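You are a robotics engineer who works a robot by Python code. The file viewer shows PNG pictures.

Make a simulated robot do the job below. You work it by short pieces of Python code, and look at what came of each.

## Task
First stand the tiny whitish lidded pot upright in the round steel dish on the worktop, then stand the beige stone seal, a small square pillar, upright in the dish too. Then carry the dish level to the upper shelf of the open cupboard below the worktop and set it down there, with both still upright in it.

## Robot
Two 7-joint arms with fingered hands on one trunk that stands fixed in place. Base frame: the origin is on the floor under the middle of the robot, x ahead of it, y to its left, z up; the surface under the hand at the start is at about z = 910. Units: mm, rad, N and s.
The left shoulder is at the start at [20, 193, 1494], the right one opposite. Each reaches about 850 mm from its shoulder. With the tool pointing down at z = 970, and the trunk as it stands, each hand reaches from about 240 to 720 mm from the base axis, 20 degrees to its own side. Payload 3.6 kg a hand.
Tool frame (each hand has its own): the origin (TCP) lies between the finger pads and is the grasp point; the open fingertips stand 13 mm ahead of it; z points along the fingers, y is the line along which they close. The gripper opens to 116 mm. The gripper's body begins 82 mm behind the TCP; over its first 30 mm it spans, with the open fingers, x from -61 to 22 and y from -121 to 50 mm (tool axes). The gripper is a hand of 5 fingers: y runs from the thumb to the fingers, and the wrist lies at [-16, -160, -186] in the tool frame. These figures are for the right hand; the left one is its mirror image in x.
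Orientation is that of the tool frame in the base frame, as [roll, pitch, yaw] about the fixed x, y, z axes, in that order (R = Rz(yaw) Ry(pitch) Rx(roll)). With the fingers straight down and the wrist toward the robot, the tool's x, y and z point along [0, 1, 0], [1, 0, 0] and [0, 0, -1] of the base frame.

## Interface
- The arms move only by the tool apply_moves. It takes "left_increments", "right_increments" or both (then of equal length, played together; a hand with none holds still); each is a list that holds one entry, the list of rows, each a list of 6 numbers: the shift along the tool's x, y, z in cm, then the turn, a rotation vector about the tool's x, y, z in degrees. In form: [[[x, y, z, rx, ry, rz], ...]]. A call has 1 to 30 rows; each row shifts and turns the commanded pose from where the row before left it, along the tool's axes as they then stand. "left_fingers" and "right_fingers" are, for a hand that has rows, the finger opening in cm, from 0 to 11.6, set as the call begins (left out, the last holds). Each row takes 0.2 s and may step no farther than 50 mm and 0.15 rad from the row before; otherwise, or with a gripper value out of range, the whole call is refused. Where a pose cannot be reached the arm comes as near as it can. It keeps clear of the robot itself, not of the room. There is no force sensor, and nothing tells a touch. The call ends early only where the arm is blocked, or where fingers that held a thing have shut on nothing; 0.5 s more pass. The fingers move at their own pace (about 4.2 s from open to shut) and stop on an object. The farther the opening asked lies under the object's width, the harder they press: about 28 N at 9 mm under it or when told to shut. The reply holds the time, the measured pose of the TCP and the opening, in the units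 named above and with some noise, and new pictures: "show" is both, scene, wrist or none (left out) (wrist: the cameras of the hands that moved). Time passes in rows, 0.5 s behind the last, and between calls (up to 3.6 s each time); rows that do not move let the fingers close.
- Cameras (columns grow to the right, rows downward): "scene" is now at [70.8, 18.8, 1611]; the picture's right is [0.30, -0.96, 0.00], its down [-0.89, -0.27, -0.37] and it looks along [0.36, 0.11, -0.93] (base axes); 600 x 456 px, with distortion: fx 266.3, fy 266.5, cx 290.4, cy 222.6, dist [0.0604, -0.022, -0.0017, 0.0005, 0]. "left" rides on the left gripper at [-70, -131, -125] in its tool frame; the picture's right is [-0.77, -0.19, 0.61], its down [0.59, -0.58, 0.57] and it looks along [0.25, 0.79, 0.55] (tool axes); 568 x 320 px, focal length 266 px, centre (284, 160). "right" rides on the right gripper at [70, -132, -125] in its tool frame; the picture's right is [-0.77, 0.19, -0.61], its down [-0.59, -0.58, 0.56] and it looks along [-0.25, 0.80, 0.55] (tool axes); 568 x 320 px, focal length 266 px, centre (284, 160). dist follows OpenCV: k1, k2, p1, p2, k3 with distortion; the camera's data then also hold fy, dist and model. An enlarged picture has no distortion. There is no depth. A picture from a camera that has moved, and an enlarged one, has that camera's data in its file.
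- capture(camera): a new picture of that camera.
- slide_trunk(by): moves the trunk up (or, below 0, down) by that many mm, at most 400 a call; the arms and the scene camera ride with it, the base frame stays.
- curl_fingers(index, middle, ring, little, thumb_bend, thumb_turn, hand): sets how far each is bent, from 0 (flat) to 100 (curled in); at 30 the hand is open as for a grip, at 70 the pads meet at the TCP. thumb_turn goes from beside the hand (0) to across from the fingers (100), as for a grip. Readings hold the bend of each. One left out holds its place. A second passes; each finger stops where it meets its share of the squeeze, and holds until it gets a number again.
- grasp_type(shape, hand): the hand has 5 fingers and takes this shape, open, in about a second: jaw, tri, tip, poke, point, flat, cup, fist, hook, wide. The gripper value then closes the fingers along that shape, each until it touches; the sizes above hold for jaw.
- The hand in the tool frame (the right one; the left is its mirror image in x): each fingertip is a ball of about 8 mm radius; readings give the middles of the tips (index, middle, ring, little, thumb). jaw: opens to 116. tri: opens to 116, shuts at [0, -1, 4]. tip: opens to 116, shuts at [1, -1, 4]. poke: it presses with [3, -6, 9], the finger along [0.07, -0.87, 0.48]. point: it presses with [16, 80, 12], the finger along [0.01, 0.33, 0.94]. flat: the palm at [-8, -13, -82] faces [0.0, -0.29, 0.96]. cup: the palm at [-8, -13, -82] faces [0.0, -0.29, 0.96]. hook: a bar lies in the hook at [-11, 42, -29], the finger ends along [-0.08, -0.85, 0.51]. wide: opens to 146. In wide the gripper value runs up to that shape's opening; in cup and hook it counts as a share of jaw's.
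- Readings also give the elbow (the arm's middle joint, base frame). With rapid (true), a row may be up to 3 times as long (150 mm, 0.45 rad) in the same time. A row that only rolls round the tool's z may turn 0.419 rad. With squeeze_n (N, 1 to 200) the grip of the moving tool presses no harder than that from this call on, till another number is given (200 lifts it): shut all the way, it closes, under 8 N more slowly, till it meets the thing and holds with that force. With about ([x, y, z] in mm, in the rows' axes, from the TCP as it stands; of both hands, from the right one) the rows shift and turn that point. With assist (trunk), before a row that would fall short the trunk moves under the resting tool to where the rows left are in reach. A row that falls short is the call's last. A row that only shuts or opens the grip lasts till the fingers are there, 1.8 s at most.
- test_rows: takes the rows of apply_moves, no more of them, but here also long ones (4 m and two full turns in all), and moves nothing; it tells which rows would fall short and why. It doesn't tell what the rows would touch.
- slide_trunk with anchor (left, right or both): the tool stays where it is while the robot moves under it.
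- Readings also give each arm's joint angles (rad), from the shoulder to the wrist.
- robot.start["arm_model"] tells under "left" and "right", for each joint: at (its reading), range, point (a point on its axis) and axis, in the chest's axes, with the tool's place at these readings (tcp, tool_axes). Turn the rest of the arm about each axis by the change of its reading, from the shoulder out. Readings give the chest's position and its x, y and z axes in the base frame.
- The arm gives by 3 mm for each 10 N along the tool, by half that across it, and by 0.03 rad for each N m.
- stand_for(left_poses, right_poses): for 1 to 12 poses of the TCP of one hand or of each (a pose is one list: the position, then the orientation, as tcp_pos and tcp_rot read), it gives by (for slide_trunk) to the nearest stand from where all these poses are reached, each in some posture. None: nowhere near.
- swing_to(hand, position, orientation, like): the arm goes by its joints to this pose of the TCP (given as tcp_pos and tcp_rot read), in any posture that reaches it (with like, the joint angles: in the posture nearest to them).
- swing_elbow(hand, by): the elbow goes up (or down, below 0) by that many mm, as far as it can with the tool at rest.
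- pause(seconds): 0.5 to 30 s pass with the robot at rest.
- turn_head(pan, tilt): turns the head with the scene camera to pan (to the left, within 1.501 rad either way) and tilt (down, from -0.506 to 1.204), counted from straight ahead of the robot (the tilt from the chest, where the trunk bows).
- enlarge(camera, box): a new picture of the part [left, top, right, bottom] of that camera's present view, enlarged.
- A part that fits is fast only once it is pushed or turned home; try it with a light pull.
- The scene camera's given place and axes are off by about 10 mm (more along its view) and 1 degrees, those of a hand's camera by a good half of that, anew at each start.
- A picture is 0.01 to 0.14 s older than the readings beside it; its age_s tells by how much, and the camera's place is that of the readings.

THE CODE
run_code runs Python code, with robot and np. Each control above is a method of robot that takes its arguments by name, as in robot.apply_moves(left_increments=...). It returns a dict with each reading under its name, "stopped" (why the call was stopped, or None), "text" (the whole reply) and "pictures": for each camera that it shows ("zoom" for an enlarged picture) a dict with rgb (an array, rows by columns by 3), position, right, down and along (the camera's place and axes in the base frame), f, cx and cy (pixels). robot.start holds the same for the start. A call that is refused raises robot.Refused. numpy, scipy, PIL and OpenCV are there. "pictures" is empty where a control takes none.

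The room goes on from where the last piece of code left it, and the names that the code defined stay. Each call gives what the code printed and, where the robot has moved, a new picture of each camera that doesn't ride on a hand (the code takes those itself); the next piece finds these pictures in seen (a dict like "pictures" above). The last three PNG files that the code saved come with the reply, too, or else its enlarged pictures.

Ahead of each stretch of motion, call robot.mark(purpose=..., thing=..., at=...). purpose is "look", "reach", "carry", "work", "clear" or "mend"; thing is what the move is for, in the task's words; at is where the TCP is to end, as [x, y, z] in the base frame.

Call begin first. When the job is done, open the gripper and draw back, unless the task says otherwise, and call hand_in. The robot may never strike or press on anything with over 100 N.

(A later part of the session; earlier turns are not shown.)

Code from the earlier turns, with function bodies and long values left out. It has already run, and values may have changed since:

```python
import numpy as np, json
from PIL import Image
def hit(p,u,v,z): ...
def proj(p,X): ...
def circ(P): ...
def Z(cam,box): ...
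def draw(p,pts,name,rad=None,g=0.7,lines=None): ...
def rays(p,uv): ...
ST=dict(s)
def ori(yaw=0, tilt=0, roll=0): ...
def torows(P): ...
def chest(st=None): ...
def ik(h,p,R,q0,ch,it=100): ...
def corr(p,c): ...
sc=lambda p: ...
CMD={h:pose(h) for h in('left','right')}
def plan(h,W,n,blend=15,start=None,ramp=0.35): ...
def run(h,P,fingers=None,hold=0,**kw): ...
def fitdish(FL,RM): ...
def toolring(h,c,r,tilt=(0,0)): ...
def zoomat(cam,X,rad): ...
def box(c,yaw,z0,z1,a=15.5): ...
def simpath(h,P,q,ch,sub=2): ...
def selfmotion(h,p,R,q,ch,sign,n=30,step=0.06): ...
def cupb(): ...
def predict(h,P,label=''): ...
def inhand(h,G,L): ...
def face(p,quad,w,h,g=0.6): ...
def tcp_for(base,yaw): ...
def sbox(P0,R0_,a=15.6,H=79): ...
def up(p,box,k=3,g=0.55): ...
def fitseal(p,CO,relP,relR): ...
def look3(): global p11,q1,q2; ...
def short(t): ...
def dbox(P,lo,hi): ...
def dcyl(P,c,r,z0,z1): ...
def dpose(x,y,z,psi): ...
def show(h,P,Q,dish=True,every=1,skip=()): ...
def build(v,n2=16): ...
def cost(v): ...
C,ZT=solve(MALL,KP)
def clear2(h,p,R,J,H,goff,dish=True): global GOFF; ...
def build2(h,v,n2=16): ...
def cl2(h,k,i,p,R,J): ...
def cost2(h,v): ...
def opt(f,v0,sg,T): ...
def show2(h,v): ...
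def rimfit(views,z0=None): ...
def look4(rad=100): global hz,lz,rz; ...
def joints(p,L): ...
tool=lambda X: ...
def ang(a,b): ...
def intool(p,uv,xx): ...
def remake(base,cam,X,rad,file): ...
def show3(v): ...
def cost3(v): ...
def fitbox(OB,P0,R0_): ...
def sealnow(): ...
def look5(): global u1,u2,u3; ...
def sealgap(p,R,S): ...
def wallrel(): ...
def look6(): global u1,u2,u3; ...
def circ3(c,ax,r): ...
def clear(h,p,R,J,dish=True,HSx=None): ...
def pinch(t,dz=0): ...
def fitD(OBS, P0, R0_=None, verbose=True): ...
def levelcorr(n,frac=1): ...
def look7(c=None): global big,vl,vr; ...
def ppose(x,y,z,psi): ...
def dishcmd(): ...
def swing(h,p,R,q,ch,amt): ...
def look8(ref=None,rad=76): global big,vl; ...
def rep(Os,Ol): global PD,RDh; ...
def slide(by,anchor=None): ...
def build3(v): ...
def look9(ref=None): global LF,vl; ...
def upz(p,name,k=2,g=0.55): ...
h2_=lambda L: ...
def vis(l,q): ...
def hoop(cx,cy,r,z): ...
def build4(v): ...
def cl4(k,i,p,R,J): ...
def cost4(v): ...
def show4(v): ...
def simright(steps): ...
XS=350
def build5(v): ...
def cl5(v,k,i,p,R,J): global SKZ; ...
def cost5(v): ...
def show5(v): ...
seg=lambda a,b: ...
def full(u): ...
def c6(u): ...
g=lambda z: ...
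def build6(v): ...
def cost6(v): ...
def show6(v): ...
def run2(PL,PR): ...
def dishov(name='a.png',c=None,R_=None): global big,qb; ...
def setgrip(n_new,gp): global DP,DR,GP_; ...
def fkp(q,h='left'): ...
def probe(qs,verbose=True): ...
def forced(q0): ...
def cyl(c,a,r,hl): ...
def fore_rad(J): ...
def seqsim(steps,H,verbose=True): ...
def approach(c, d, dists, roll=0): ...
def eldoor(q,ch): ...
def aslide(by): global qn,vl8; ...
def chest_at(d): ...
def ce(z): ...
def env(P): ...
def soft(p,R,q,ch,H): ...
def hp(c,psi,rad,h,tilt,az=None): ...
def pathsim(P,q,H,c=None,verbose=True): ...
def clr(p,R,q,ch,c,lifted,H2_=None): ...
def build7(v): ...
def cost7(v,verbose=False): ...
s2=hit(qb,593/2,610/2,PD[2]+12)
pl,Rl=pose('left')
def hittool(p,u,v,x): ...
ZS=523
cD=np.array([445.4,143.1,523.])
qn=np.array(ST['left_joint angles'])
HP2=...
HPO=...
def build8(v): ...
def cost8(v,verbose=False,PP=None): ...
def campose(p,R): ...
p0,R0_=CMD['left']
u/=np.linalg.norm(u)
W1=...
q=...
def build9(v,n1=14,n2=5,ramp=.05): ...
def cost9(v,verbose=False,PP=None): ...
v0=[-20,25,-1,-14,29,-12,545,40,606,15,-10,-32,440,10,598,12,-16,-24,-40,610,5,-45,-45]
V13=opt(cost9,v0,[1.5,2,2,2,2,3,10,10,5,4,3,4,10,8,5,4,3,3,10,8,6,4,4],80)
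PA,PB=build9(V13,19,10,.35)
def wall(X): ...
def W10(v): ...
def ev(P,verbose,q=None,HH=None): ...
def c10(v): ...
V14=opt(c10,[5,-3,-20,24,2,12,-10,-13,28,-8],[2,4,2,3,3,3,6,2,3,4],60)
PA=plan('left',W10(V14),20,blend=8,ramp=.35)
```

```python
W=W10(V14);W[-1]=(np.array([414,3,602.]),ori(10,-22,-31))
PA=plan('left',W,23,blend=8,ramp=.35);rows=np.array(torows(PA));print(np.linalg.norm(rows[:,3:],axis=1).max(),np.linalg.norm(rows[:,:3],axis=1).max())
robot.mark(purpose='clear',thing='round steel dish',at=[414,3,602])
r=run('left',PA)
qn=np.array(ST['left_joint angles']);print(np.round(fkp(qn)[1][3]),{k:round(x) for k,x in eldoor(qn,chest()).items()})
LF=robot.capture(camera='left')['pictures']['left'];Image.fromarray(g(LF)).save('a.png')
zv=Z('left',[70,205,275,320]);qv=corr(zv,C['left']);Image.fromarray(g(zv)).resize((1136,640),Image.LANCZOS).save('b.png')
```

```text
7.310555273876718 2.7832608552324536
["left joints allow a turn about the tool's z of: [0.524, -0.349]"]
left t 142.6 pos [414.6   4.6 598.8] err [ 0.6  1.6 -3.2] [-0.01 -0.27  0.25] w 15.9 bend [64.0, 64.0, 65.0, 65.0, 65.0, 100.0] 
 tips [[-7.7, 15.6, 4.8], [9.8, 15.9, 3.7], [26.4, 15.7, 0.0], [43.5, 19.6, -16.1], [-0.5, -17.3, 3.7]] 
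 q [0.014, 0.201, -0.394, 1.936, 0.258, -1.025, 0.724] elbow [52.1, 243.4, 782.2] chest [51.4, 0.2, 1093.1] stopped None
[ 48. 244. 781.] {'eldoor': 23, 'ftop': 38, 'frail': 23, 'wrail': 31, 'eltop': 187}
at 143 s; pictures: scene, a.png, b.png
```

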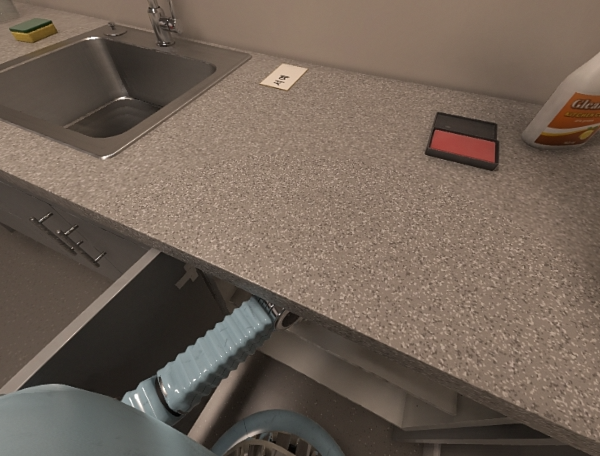

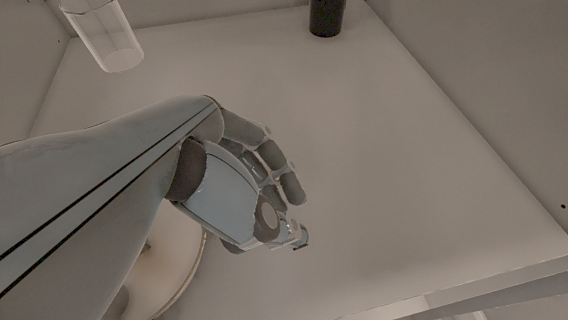

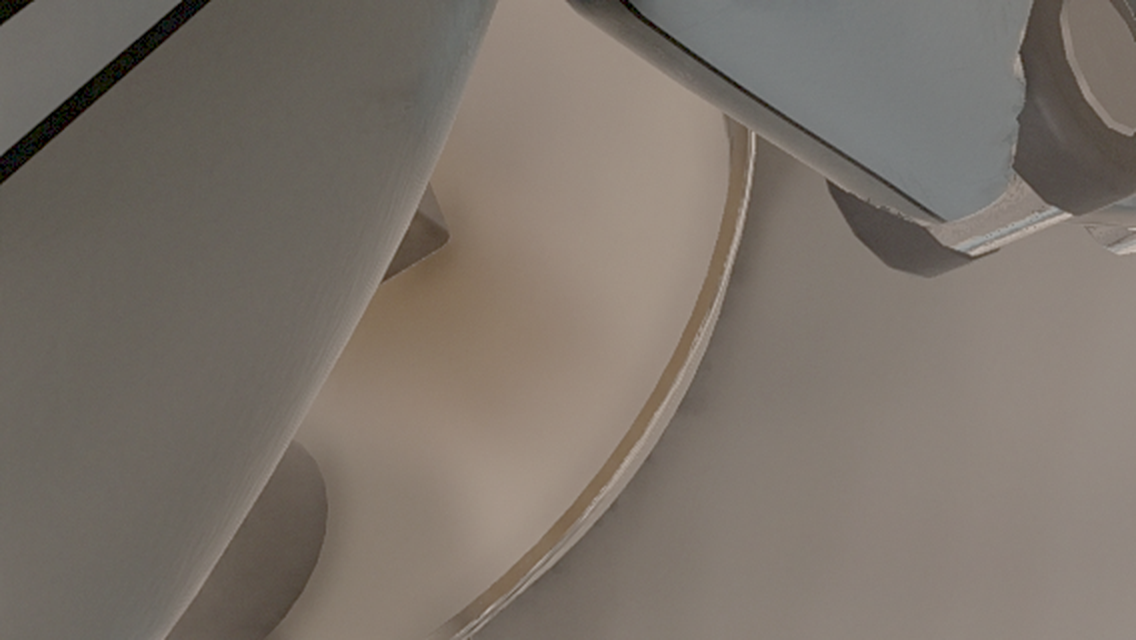

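```python
print('seal corner',hit(qv,449/2,237/2,535.2),'was',s2)
print('rim',circ([hit(qv,u_/2,v_/2,563.3) for u_,v_ in [(752,140),(738,240),(700,340),(640,450),(560,545),(460,635)]]))
print('pot edge',[np.round(hit(qv,u_/2,v_/2,536)) for u_,v_ in [(298,442),(328,505),(312,575),(272,636)]])
TP=np.array([[451+a,147+b,614] for a in(-16,16) for b in(-16,16)]+[[451,147,535],[385,130,545],[407,152,555],[407,108,545]])
def vis(p,R):
    uv=proj(campose(p,R),TP);lim=np.interp(uv[:,0],[0,205,250,300,315,330],[140,88,102,145,200,320])
    return uv,np.minimum.reduce([lim-uv[:,1],uv[:,1],560-uv[:,0]])
def W11(v):
    xa,ya,za,pa,ta,ra,xb,yb,zb,pb,tb,rb=v
    return [(np.array([xa,ya,za]),ori(pa,ta,ra)),(np.array([xb,yb,zb]),ori(pb,tb,rb))]
def ev2(P,verbose):
    q=qn;ch=chest();cost=0
    for p,R in P[1:]:
        q=soft(p,R,ik('left',p,R,q,ch)[0],ch,2);cl,J=clr(p,R,q,ch,cD,True,HPO);cl['rim']-=5;cl['eldoor']+=4;cl['upper-door']+=4
        a=np.array(list(cl.values()));cost+=(np.maximum(25-a,0)**3).sum()/10+max(240-fore_rad(J),0)**2*10+max(-1.8-q[5],0)**2*1e5
        if verbose: print(np.round(p),'el',np.round(J[3]),'wr',np.round(J[5]),np.round(q[4:],2),round(fore_rad(J)),[(n,round(x)) for x,n in sorted([(x,n) for n,x in cl.items()])[:5]])
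    return cost,min(cl['rim'],cl['seal'])
def c11(v):
    W=W11(v);P=plan('left',W,9,ramp=.02,blend=20);c,dmin=ev2(P,False)
    L=sum(np.linalg.norm(np.r_[a[0]-b[0],(a[1]*b[1].inv()).magnitude()*200]) for a,b in zip(P[1:],P))
    return c+(np.maximum(8-vis(*W[1])[1],0)**2).sum()*3+max(100-dmin,0)**2*2+L*2
V15=opt(c11,[310,10,595,12,-45,-22,240,90,570,15,-55,-3],[12,12,6,5,4,4,12,15,8,8,4,5],70)
PB=plan('left',W11(V15),14,blend=20);print(ev2(PB,True));print(np.round(vis(*PB[-1])[0]).tolist(),np.round(vis(*PB[-1])[1]))
```

```text
seal corner [441.6364385  128.89556768 535.2       ] was [442.64653477 127.16226976 535.20982054]
rim (array([441., 142.]), np.float64(71.1), array([-0. ,  0.1, -0.2,  0.2, -0.1,  0. ]))
pot edge [array([414., 150., 536.]), array([404., 144., 536.]), array([394., 146., 536.]), array([387., 150., 536.])]
2066.7039738407434 [270. -55. 600.  10. -56. -33. 229. -37. 534.  11. -63.  11.] [4.7 7.6 2.  1.4 1.4 1.2 4.4 7.1 4.7 1.  2.  2. ]
[413.   3. 602.] el [ 54. 250. 782.] wr [313. 121. 793.] [ 0.27 -1.03  0.75] 241 [('rim', 17), ('frail', 21), ('eldoor', 23), ('seal', 26), ('upper-door', 27)]
[407.  -0. 602.] el [ 54. 251. 782.] wr [312. 121. 795.] [ 0.29 -1.05  0.75] 242 [('rim', 18), ('frail', 20), ('eldoor', 21), ('upper-door', 25), ('seal', 28)]
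[391.  -6. 602.] el [ 55. 254. 783.] wr [311. 120. 797.] [ 0.34 -1.1   0.74] 243 [('rim', 16), ('frail', 18), ('eldoor', 18), ('upper-door', 23), ('wrail', 27)]
[368. -16. 601.] el [ 56. 257. 783.] wr [310. 118. 800.] [ 0.41 -1.17  0.74] 245 [('eldoor', 15), ('frail', 16), ('upper-door', 20), ('rim', 20), ('shelf', 24)]
[339. -27. 601.] el [ 59. 258. 783.] wr [309. 114. 801.] [ 0.49 -1.25  0.73] 245 [('eldoor', 13), ('frail', 16), ('shelf', 18), ('upper-door', 18), ('wrail', 28)]
[310. -39. 601.] el [ 61. 257. 783.] wr [308. 108. 798.] [ 0.56 -1.32  0.72] 244 [('shelf', 13), ('eldoor', 13), ('frail', 18), ('upper-door', 19), ('wrail', 28)]
[280. -50. 599.] el [ 64. 253. 782.] wr [308.  97. 794.] [ 0.62 -1.39  0.73] 240 [('eldoor', 16), ('shelf', 17), ('frail', 22), ('upper-door', 23), ('wrail', 30)]
[262. -51. 587.] el [ 83. 250. 782.] wr [309.  70. 795.] [ 0.56 -1.5   0.86] 238 [('eldoor', 16), ('shelf', 19), ('frail', 20), ('upper-door', 24), ('wrail', 33)]
[252. -48. 572.] el [114. 249. 784.] wr [313.  39. 795.] [ 0.51 -1.59  1.04] 243 [('eldoor', 13), ('frail', 20), ('upper-door', 22), ('shelf', 25), ('wrail', 35)]
[244. -44. 557.] el [160. 249. 793.] wr [317.   7. 787.] [ 0.55 -1.64  1.24] 258 [('eldoor', 10), ('upper-door', 18), ('frail', 25), ('shelf', 35), ('wrail', 40)]
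[236. -40. 546.] el [197. 239. 804.] wr [322. -20. 775.] [ 0.64 -1.67  1.38] 268 [('eldoor', 19), ('upper-door', 25), ('elbow-hinge', 35), ('frail', 36), ('shelf', 39)]
[231. -38. 538.] el [216. 227. 810.] wr [325. -38. 766.] [ 0.69 -1.69  1.45] 272 [('elbow-hinge', 26), ('upper-top', 27), ('eltop', 29), ('eldoor', 32), ('upper-door', 35)]
[229. -37. 535.] el [223. 221. 813.] wr [326. -45. 761.] [ 0.72 -1.7   1.47] 274 [('upper-top', 21), ('eltop', 23), ('elbow-hinge', 26), ('shelf', 36), ('eldoor', 39)]
[229. -37. 534.] el [224. 220. 813.] wr [327. -46. 760.] [ 0.72 -1.7   1.48] 274 [('upper-top', 20), ('eltop', 22), ('elbow-hinge', 26), ('shelf', 36), ('eldoor', 40)]
(np.float64(2175.738472257189), np.float64(101.92810608825204))
[[-197.0, 76.0], [-205.0, 103.0], [-251.0, 18.0], [-255.0, 51.0], [-34.0, 60.0], [17.0, 126.0], [-30.0, 116.0], [10.0, 88.0]] [64. 37. 18. 51. 60. 10. 24. 49.]
at 143 s; pictures: none, as the robot has not moved
```

```python
TP=np.array([[451+a,147+b,614] for a in(-16,16) for b in(-16,16)]+[[451,147,535],[380,165,555],[402,187,555],[402,143,540]])
def vis(p,R):
    uv=proj(campose(p,R),TP);lim=np.interp(uv[:,0],[0,205,250,300,315,330],[140,88,102,145,200,320])
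    return uv,np.minimum.reduce([lim-uv[:,1],uv[:,1],560-uv[:,0],uv[:,0]])
for s in [(240,90,570,15,-55,-3),(260,120,560,15,-50,5),(250,60,560,10,-55,5),(250,20,545,15,-55,12),(260,0,535,20,-52,15),(250,120,570,0,-50,0)]:
    p,R=np.array(s[:3],float),ori(*s[3:]);print(s,np.round(p+R.apply([16,-160,-186])),np.round(vis(p,R)[0]).astype(int).tolist(),np.round(vis(p,R)[1].min()))
V15=opt(c11,[300,-10,598,12,-48,-26,250,70,560,12,-53,4],[12,12,6,5,4,4,12,25,8,8,4,5],80)
PB=plan('left',W11(V15),14,blend=20);print(ev2(PB,True));print(np.round(vis(*PB[-1])[0]).tolist(),np.round(vis(*PB[-1])[1]))
```

```text
(240, 90, 570, 15, -55, -3) [291. 133. 807.] [[74, -54], [31, -25], [49, -110], [8, -79], [138, 0], [138, 83], [106, 69], [161, 50]] -110.0
(260, 120, 560, 15, -50, 5) [300. 125. 803.] [[119, -43], [83, -10], [98, -97], [63, -60], [184, 6], [183, 91], [154, 78], [206, 57]] -97.0
(250, 60, 560, 10, -55, 5) [310.  66. 798.] [[11, 19], [-15, 50], [-18, -32], [-43, 3], [104, 41], [111, 124], [82, 113], [129, 88]] -43.0
(250, 20, 545, 15, -55, 12) [317.   3. 781.] [[-38, 35], [-54, 61], [-67, -18], [-81, 13], [76, 41], [81, 127], [56, 114], [100, 92]] -81.0
(260, 0, 535, 20, -52, 15) [321. -28. 772.] [[-36, 43], [-48, 63], [-60, -10], [-71, 16], [80, 45], [78, 129], [57, 113], [98, 96]] -71.0
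(250, 120, 570, 0, -50, 0) [290. 136. 812.] [[86, 5], [57, 40], [60, -32], [33, 4], [148, 46], [162, 116], [132, 111], [176, 82]] -32.0
12594.37877672183 [285. -56. 611.  27. -65. -38. 252.  24. 577.  16. -50.  -2.] [3.7 4.  2.4 1.3 0.9 1.  1.2 1.8 1.6 0.6 0.4 0.9]
[413.   3. 602.] el [ 54. 249. 782.] wr [313. 121. 793.] [ 0.27 -1.03  0.75] 241 [('rim', 17), ('frail', 21), ('eldoor', 23), ('seal', 26), ('upper-door', 27)]
[408.   0. 602.] el [ 54. 250. 782.] wr [313. 122. 794.] [ 0.29 -1.05  0.75] 242 [('rim', 17), ('frail', 20), ('eldoor', 22), ('upper-door', 26), ('seal', 27)]
[395.  -6. 603.] el [ 54. 252. 783.] wr [313. 123. 796.] [ 0.35 -1.09  0.75] 243 [('rim', 15), ('frail', 18), ('eldoor', 20), ('upper-door', 24), ('wrail', 29)]
[374. -15. 605.] el [ 54. 254. 783.] wr [312. 124. 798.] [ 0.44 -1.15  0.76] 244 [('frail', 17), ('rim', 17), ('eldoor', 18), ('upper-door', 23), ('hand-rail', 25)]
[350. -26. 606.] el [ 54. 255. 783.] wr [312. 125. 796.] [ 0.54 -1.21  0.77] 245 [('eldoor', 18), ('frail', 18), ('shelf', 21), ('upper-door', 22), ('hand-rail', 22)]
[325. -38. 608.] el [ 53. 254. 783.] wr [312. 126. 792.] [ 0.64 -1.27  0.77] 244 [('shelf', 17), ('eldoor', 19), ('hand-rail', 22), ('upper-door', 23), ('frail', 23)]
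[299. -49. 609.] el [ 51. 252. 783.] wr [311. 124. 784.] [ 0.73 -1.32  0.78] 242 [('shelf', 14), ('eldoor', 21), ('upper-door', 25), ('hand-rail', 26), ('wrail', 28)]
[279. -41. 604.] el [ 51. 254. 783.] wr [305. 116. 792.] [ 0.66 -1.42  0.85] 240 [('eldoor', 18), ('shelf', 21), ('upper-door', 23), ('frail', 25), ('wrail', 29)]
[271. -23. 596.] el [ 56. 258. 784.] wr [299. 103. 806.] [ 0.53 -1.52  0.93] 240 [('eldoor', 12), ('frail', 17), ('upper-door', 18), ('shelf', 21), ('ftop', 24)]
[264.  -5. 589.] el [ 62. 260. 784.] wr [294.  89. 815.] [ 0.4  -1.61  0.99] 237 [('eldoor', 9), ('frail', 14), ('wrail', 15), ('ftop', 15), ('upper-door', 16)]
[258.  10. 583.] el [ 68. 259. 783.] wr [289.  75. 818.] [ 0.31 -1.7   1.03] 233 [('eldoor', 8), ('wrail', 10), ('ftop', 12), ('upper-door', 16), ('frail', 16)]
[254.  19. 579.] el [ 73. 258. 783.] wr [285.  65. 819.] [ 0.25 -1.75  1.05] 230 [('eldoor', 8), ('wrail', 10), ('ftop', 11), ('upper-door', 16), ('frail', 19)]
[253.  23. 577.] el [ 75. 258. 783.] wr [284.  61. 818.] [ 0.22 -1.77  1.06] 229 [('eldoor', 8), ('wrail', 11), ('ftop', 12), ('upper-door', 17), ('frail', 20)]
[252.  24. 577.] el [ 75. 258. 783.] wr [284.  61. 818.] [ 0.22 -1.77  1.06] 229 [('eldoor', 8), ('wrail', 11), ('ftop', 12), ('upper-door', 17), ('frail', 20)]
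(np.float64(10426.369368558388), np.float64(57.020925942686716))
[[42.0, 28.0], [10.0, 48.0], [27.0, -15.0], [-4.0, 7.0], [113.0, 54.0], [105.0, 126.0], [80.0, 113.0], [128.0, 98.0]] [ 28.  10. -15.  -4.  54. -13.   7.  10.]
at 143 s; pictures: none, as the robot has not moved
```

```python
TP=np.array([[451,147,570],[451,147,535],[380,163,555],[400,185,560],[400,141,540]])
def c12(v):
    w=(np.array(v[:3]),ori(*v[3:]));P=plan('left',[w],7,ramp=.02);c,dmin=ev2(P,False)
    L=sum(np.linalg.norm(np.r_[a[0]-b[0],(a[1]*b[1].inv()).magnitude()*200]) for a,b in zip(P[1:],P))
    return c+(np.maximum(10-vis(*w)[1],0)**2).sum()*3+max(100-dmin,0)**2*1+L*2
V16=opt(c12,[280,-20,600,25,-55,-28],[12,12,6,5,4,4],50)
PB=plan('left',[(np.array(V16[:3]),ori(*V16[3:]))],10);print(ev2(PB,True));print(np.round(vis(*PB[-1])[0]).tolist(),np.round(vis(*PB[-1])[1]))
```

```text
1836.5105359108193 [269.  -6. 639.  38. -63. -38.] [1.9 1.1 1.5 0.4 0.3 0.5]
[413.   3. 602.] el [ 53. 250. 782.] wr [313. 122. 794.] [ 0.27 -1.03  0.75] 241 [('rim', 16), ('frail', 21), ('eldoor', 23), ('seal', 26), ('upper-door', 27)]
[404.   2. 605.] el [ 49. 251. 783.] wr [309. 125. 796.] [ 0.3  -1.06  0.76] 241 [('rim', 15), ('frail', 20), ('eldoor', 22), ('upper-door', 25), ('wrail', 28)]
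[386.   1. 609.] el [ 41. 255. 784.] wr [302. 131. 801.] [ 0.36 -1.1   0.78] 241 [('rim', 14), ('frail', 19), ('eldoor', 19), ('upper-door', 23), ('hand-rail', 25)]
[364.  -0. 615.] el [ 30. 258. 786.] wr [293. 139. 805.] [ 0.43 -1.15  0.8 ] 241 [('rim', 14), ('eldoor', 17), ('hand-rail', 20), ('upper-door', 20), ('frail', 21)]
[341.  -2. 620.] el [ 18. 261. 789.] wr [283. 147. 808.] [ 0.5  -1.2   0.82] 241 [('eldoor', 15), ('upper-door', 18), ('rim', 18), ('hand-rail', 19), ('ftop', 22)]
[319.  -3. 626.] el [  7. 264. 792.] wr [274. 154. 810.] [ 0.57 -1.23  0.84] 241 [('eldoor', 14), ('upper-door', 16), ('ftop', 20), ('hand-rail', 21), ('hand-top', 24)]
[297.  -4. 632.] el [ -6. 267. 795.] wr [264. 162. 810.] [ 0.64 -1.27  0.86] 241 [('eldoor', 13), ('upper-door', 15), ('hand-top', 20), ('ftop', 22), ('hand-rail', 26)]
[279.  -5. 636.] el [-16. 268. 798.] wr [255. 168. 809.] [ 0.7  -1.29  0.87] 241 [('eldoor', 13), ('upper-door', 14), ('hand-top', 18), ('ftop', 25), ('hand-rail', 32)]
[270.  -6. 638.] el [-21. 269. 800.] wr [251. 171. 808.] [ 0.73 -1.3   0.88] 241 [('eldoor', 12), ('upper-door', 14), ('hand-top', 18), ('ftop', 28), ('hand-rail', 34)]
[269.  -6. 639.] el [-22. 269. 800.] wr [250. 171. 808.] [ 0.73 -1.3   0.88] 241 [('eldoor', 12), ('upper-door', 14), ('hand-top', 18), ('ftop', 28), ('hand-rail', 35)]
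(np.float64(2346.911052067453), np.float64(76.83696591040875))
[[66.0, 9.0], [79.0, 34.0], [45.0, 97.0], [7.0, 67.0], [84.0, 83.0]] [ 9. 34. 32.  7. 35.]
at 143 s; pictures: none, as the robot has not moved
```

```python
def worst(P):
    q=qn;ch=chest();w={}
    for p,R in P[1:]:
        q=soft(p,R,ik('left',p,R,q,ch)[0],ch,2);cl,J=clr(p,R,q,ch,cD,True,HPO);cl['rim']-=5;cl['frad']=fore_rad(J)-200
        for n,x in cl.items(): w[n]=round(min(w.get(n,999),x))
    return {k:v for k,v in w.items() if v<45},np.round(J[3]).tolist(),np.round(J[5]).tolist(),round(min(cl['rim'],cl['seal']))
for s in [(280,-20,615,40,-62,-35),(270,-15,615,40,-66,-33),(275,-10,610,38,-63,-31),(265,-5,612,40,-67,-30),(275,-25,625,44,-68,-38),(262,-10,622,42,-70,-34)]:
    P=plan('left',[(np.array(s[:3],float),ori(*s[3:]))],10);print(s,worst(P),np.round(vis(*P[-1])[0]).astype(int).tolist())
```

```text
(280, -20, 615, 40, -62, -35) ({'eldoor': 19, 'ftop': 30, 'frail': 21, 'wrail': 29, 'hand-rail': 24, 'hand-top': 37, 'upper-door': 23, 'seal': 26, 'rim': 8, 'shelf': 21, 'frad': 23}, [-16.0, 249.0, 794.0], [255.0, 148.0, 793.0], 75) [[52, -7], [71, 22], [26, 88], [-14, 55], [72, 75]]
(270, -15, 615, 40, -66, -33) ({'eldoor': 19, 'ftop': 28, 'frail': 20, 'wrail': 28, 'hand-rail': 22, 'hand-top': 37, 'upper-door': 23, 'seal': 26, 'rim': 7, 'shelf': 20, 'frad': 30}, [-9.0, 252.0, 793.0], [264.0, 156.0, 792.0], 82) [[40, -30], [61, 2], [20, 74], [-25, 39], [66, 60]]
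(275, -10, 610, 38, -63, -31) ({'eldoor': 19, 'ftop': 27, 'frail': 20, 'wrail': 27, 'hand-rail': 23, 'hand-top': 39, 'upper-door': 23, 'seal': 26, 'rim': 5, 'shelf': 18, 'frad': 28}, [-4.0, 249.0, 791.0], [268.0, 151.0, 796.0], 72) [[54, -13], [75, 16], [37, 87], [-4, 56], [81, 72]]
(265, -5, 612, 40, -67, -30) ({'eldoor': 19, 'ftop': 26, 'frail': 19, 'wrail': 27, 'hand-rail': 22, 'hand-top': 38, 'upper-door': 22, 'seal': 26, 'rim': 4, 'shelf': 17, 'frad': 34}, [-5.0, 254.0, 792.0], [269.0, 160.0, 795.0], 81) [[52, -41], [73, -9], [37, 66], [-8, 31], [81, 51]]
(275, -25, 625, 44, -68, -38) ({'eldoor': 19, 'ftop': 31, 'frail': 21, 'wrail': 29, 'hand-rail': 21, 'hand-top': 34, 'upper-door': 22, 'seal': 26, 'rim': 11, 'shelf': 27, 'frad': 27}, [-20.0, 252.0, 796.0], [254.0, 159.0, 787.0], 87) [[32, -31], [50, 1], [0, 69], [-46, 31], [51, 58]]
(262, -10, 622, 42, -70, -34) ({'eldoor': 15, 'ftop': 28, 'frail': 19, 'wrail': 28, 'hand-rail': 20, 'hand-top': 34, 'upper-door': 17, 'seal': 26, 'rim': 7, 'shelf': 23, 'frad': 39}, [-12.0, 261.0, 796.0], [262.0, 170.0, 791.0], 89) [[38, -49], [58, -16], [18, 59], [-30, 21], [65, 45]]
at 143 s; pictures: none, as the robot has not moved
```

```python
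PB=plan('left',[(np.array([355.,-17,612]),ori(16,-38,-35)),(np.array([272.,-6,617]),ori(36,-63,-32))],15,blend=30)
wv=worst(PB);print(wv,np.round(vis(*PB[-1])[0]).astype(int).tolist())
if min(wv[0].values())>=12 and wv[0].get('frad',99)>=33:
    robot.mark(purpose='clear',thing='round steel dish',at=[272,-6,617])
    r=run('left',PB,fingers=11.6)
    qn=np.array(ST['left_joint angles']);print(np.round(fkp(qn)[1][3]),{k:round(x) for k,x in eldoor(qn,chest()).items()})
    LF=robot.capture(camera='left')['pictures']['left'];Image.fromarray(g(LF)).save('a.png')
    zv=Z('left',[0,0,250,141]);qv=corr(zv,C['left']);Image.fromarray(g(zv)).resize((1136,640),Image.LANCZOS).save('b.png')
```

```text
({'eldoor': 13, 'ftop': 25, 'frail': 17, 'wrail': 27, 'hand-rail': 20, 'hand-top': 33, 'upper-door': 16, 'seal': 26, 'rim': 16, 'shelf': 23, 'frad': 38}, [-2.0, 261.0, 793.0], [269.0, 157.0, 801.0], 72) [[54, -4], [74, 23], [41, 94], [-1, 65], [82, 78]]
["left joints allow a turn about the tool's z of: [1.92, -2.094]"]
left t 146.1 pos [272.5  -5.5 616.3] err [ 0.5  0.5 -0.7] [0.02 0.02 0.11] w 115.5 bend [30.0, 30.0, 30.0, 31.0, 30.0, 98.0] 
 tips [[-8.9, 65.4, 4.7], [9.6, 65.3, 5.2], [27.5, 66.7, 0.2], [44.3, 65.6, -19.0], [0.0, -67.3, 4.1]] 
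 q [-0.152, 0.239, -0.332, 2.087, 0.649, -1.388, 0.908] elbow [-2.9, 255.3, 792.8] chest [51.5, 0.2, 1092.7] stopped None
[ -5. 257. 792.] {'eldoor': 16, 'ftop': 31, 'frail': 45, 'wrail': 56, 'eltop': 236}
at 146 s; pictures: scene, a.png, b.png
```

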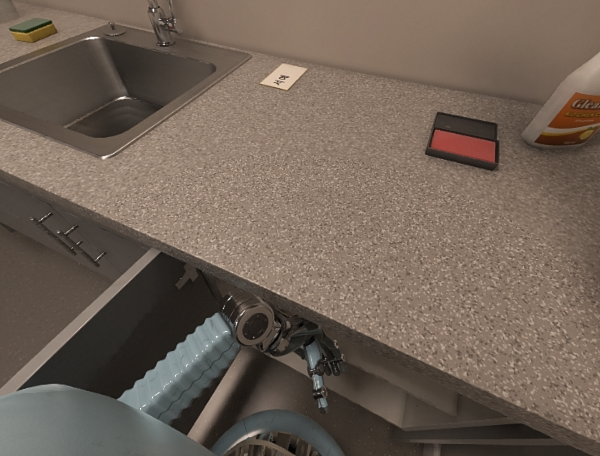

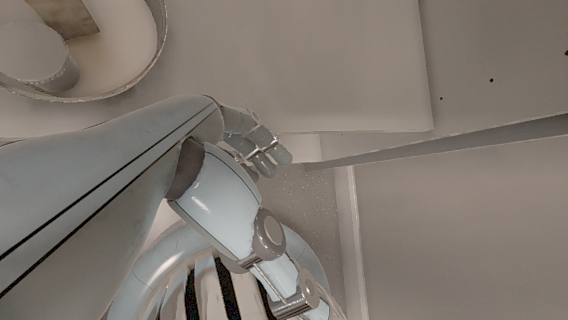

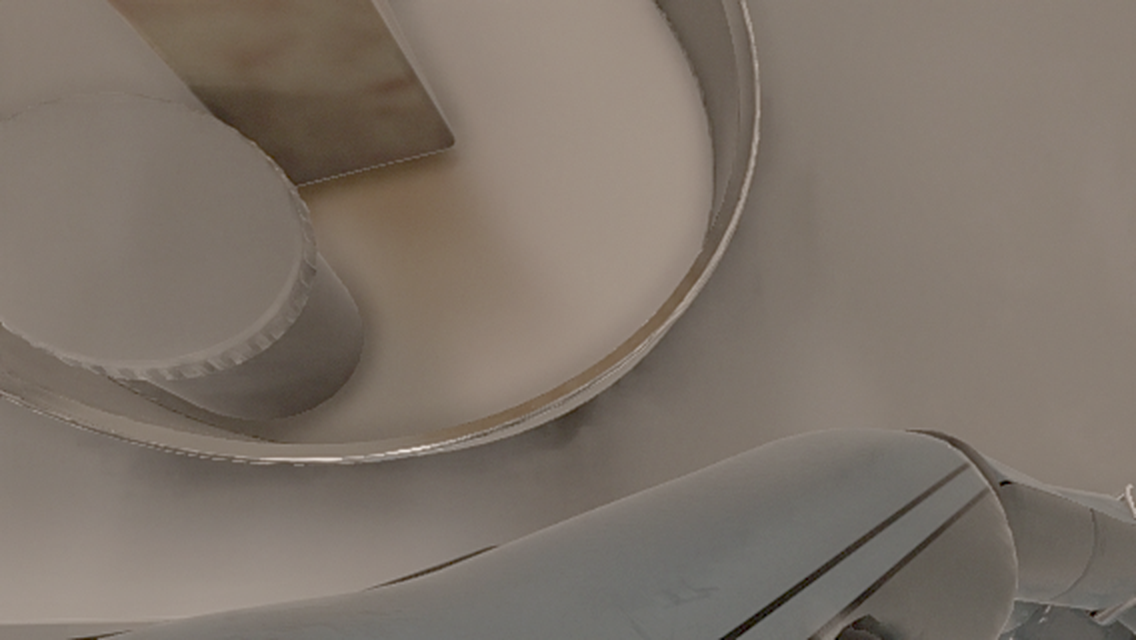

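```python
rim=np.array([(5,393),(130,441),(290,460),(450,444),(600,378),(700,276),(750,170),(755,60)])/2
flo=np.array([(660,8),(700,90),(713,180),(703,248),(150,400),(270,438)])/2
fitD([(qv,'rim',rim),(qv,'floor',flo)],cD)
for a,b in [((453,140),(372,3)),((210,112),(112,4))]:
    d=rays(qv,np.array([a,b])/2);nrm=np.cross(d[0],d[1]);nrm/=np.linalg.norm(nrm);print('seal edge off vertical',round(np.degrees(np.arcsin(nrm[2])),1))
print('seal foot',np.round(hit(qv,453/2,146/2,535)),np.round(hit(qv,300/2,186/2,535)))
print('pot foot',circ([hit(qv,u_/2,v_/2,535.5) for u_,v_ in [(358,312),(358,360),(325,402),(270,419),(215,408)]]))
for z in (565,575,585): print('lid',z,circ([hit(qv,u_/2,v_/2,z) for u_,v_ in [(5,118),(100,93),(220,120),(297,200),(290,290),(220,350),(130,365),(10,325)]])[:2])
print('shelf edge',np.round(hit(qv,40/2,624/2,521)))
zd_=Z('scene',[0,235,200,387]);qd=sc(zd_)
draw(qd,[],None,g=.6,lines=[np.linspace([278,303,870],[40,319,870],10)]).save('a.png')
```

```text
base [443.  144.8 523.5] normal [0.011 0.015 1.   ] tilt 1.1 toward 52 rms 0.23 sd [0.7 0.4 2.  0.7 0.6]
seal edge off vertical -0.6
seal edge off vertical -0.3
seal foot [442. 129. 535.] [432. 154. 535.]
pot foot (array([402.3, 160.9]), np.float64(16.1), array([ 0.1, -0.2,  0. ,  0.2, -0.1]))
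lid 565 (array([407.4, 165.9]), np.float64(23.0))
lid 575 (array([402.8, 161.2]), np.float64(22.0))
lid 585 (array([398.1, 156.5]), np.float64(21.0))
shelf edge [351. 201. 521.]
at 146 s; pictures: a.png
```

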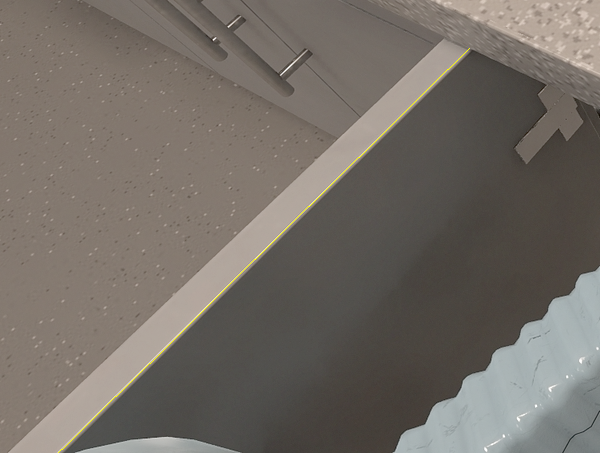

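Request:
hand_in()

```text
Handed in.
```

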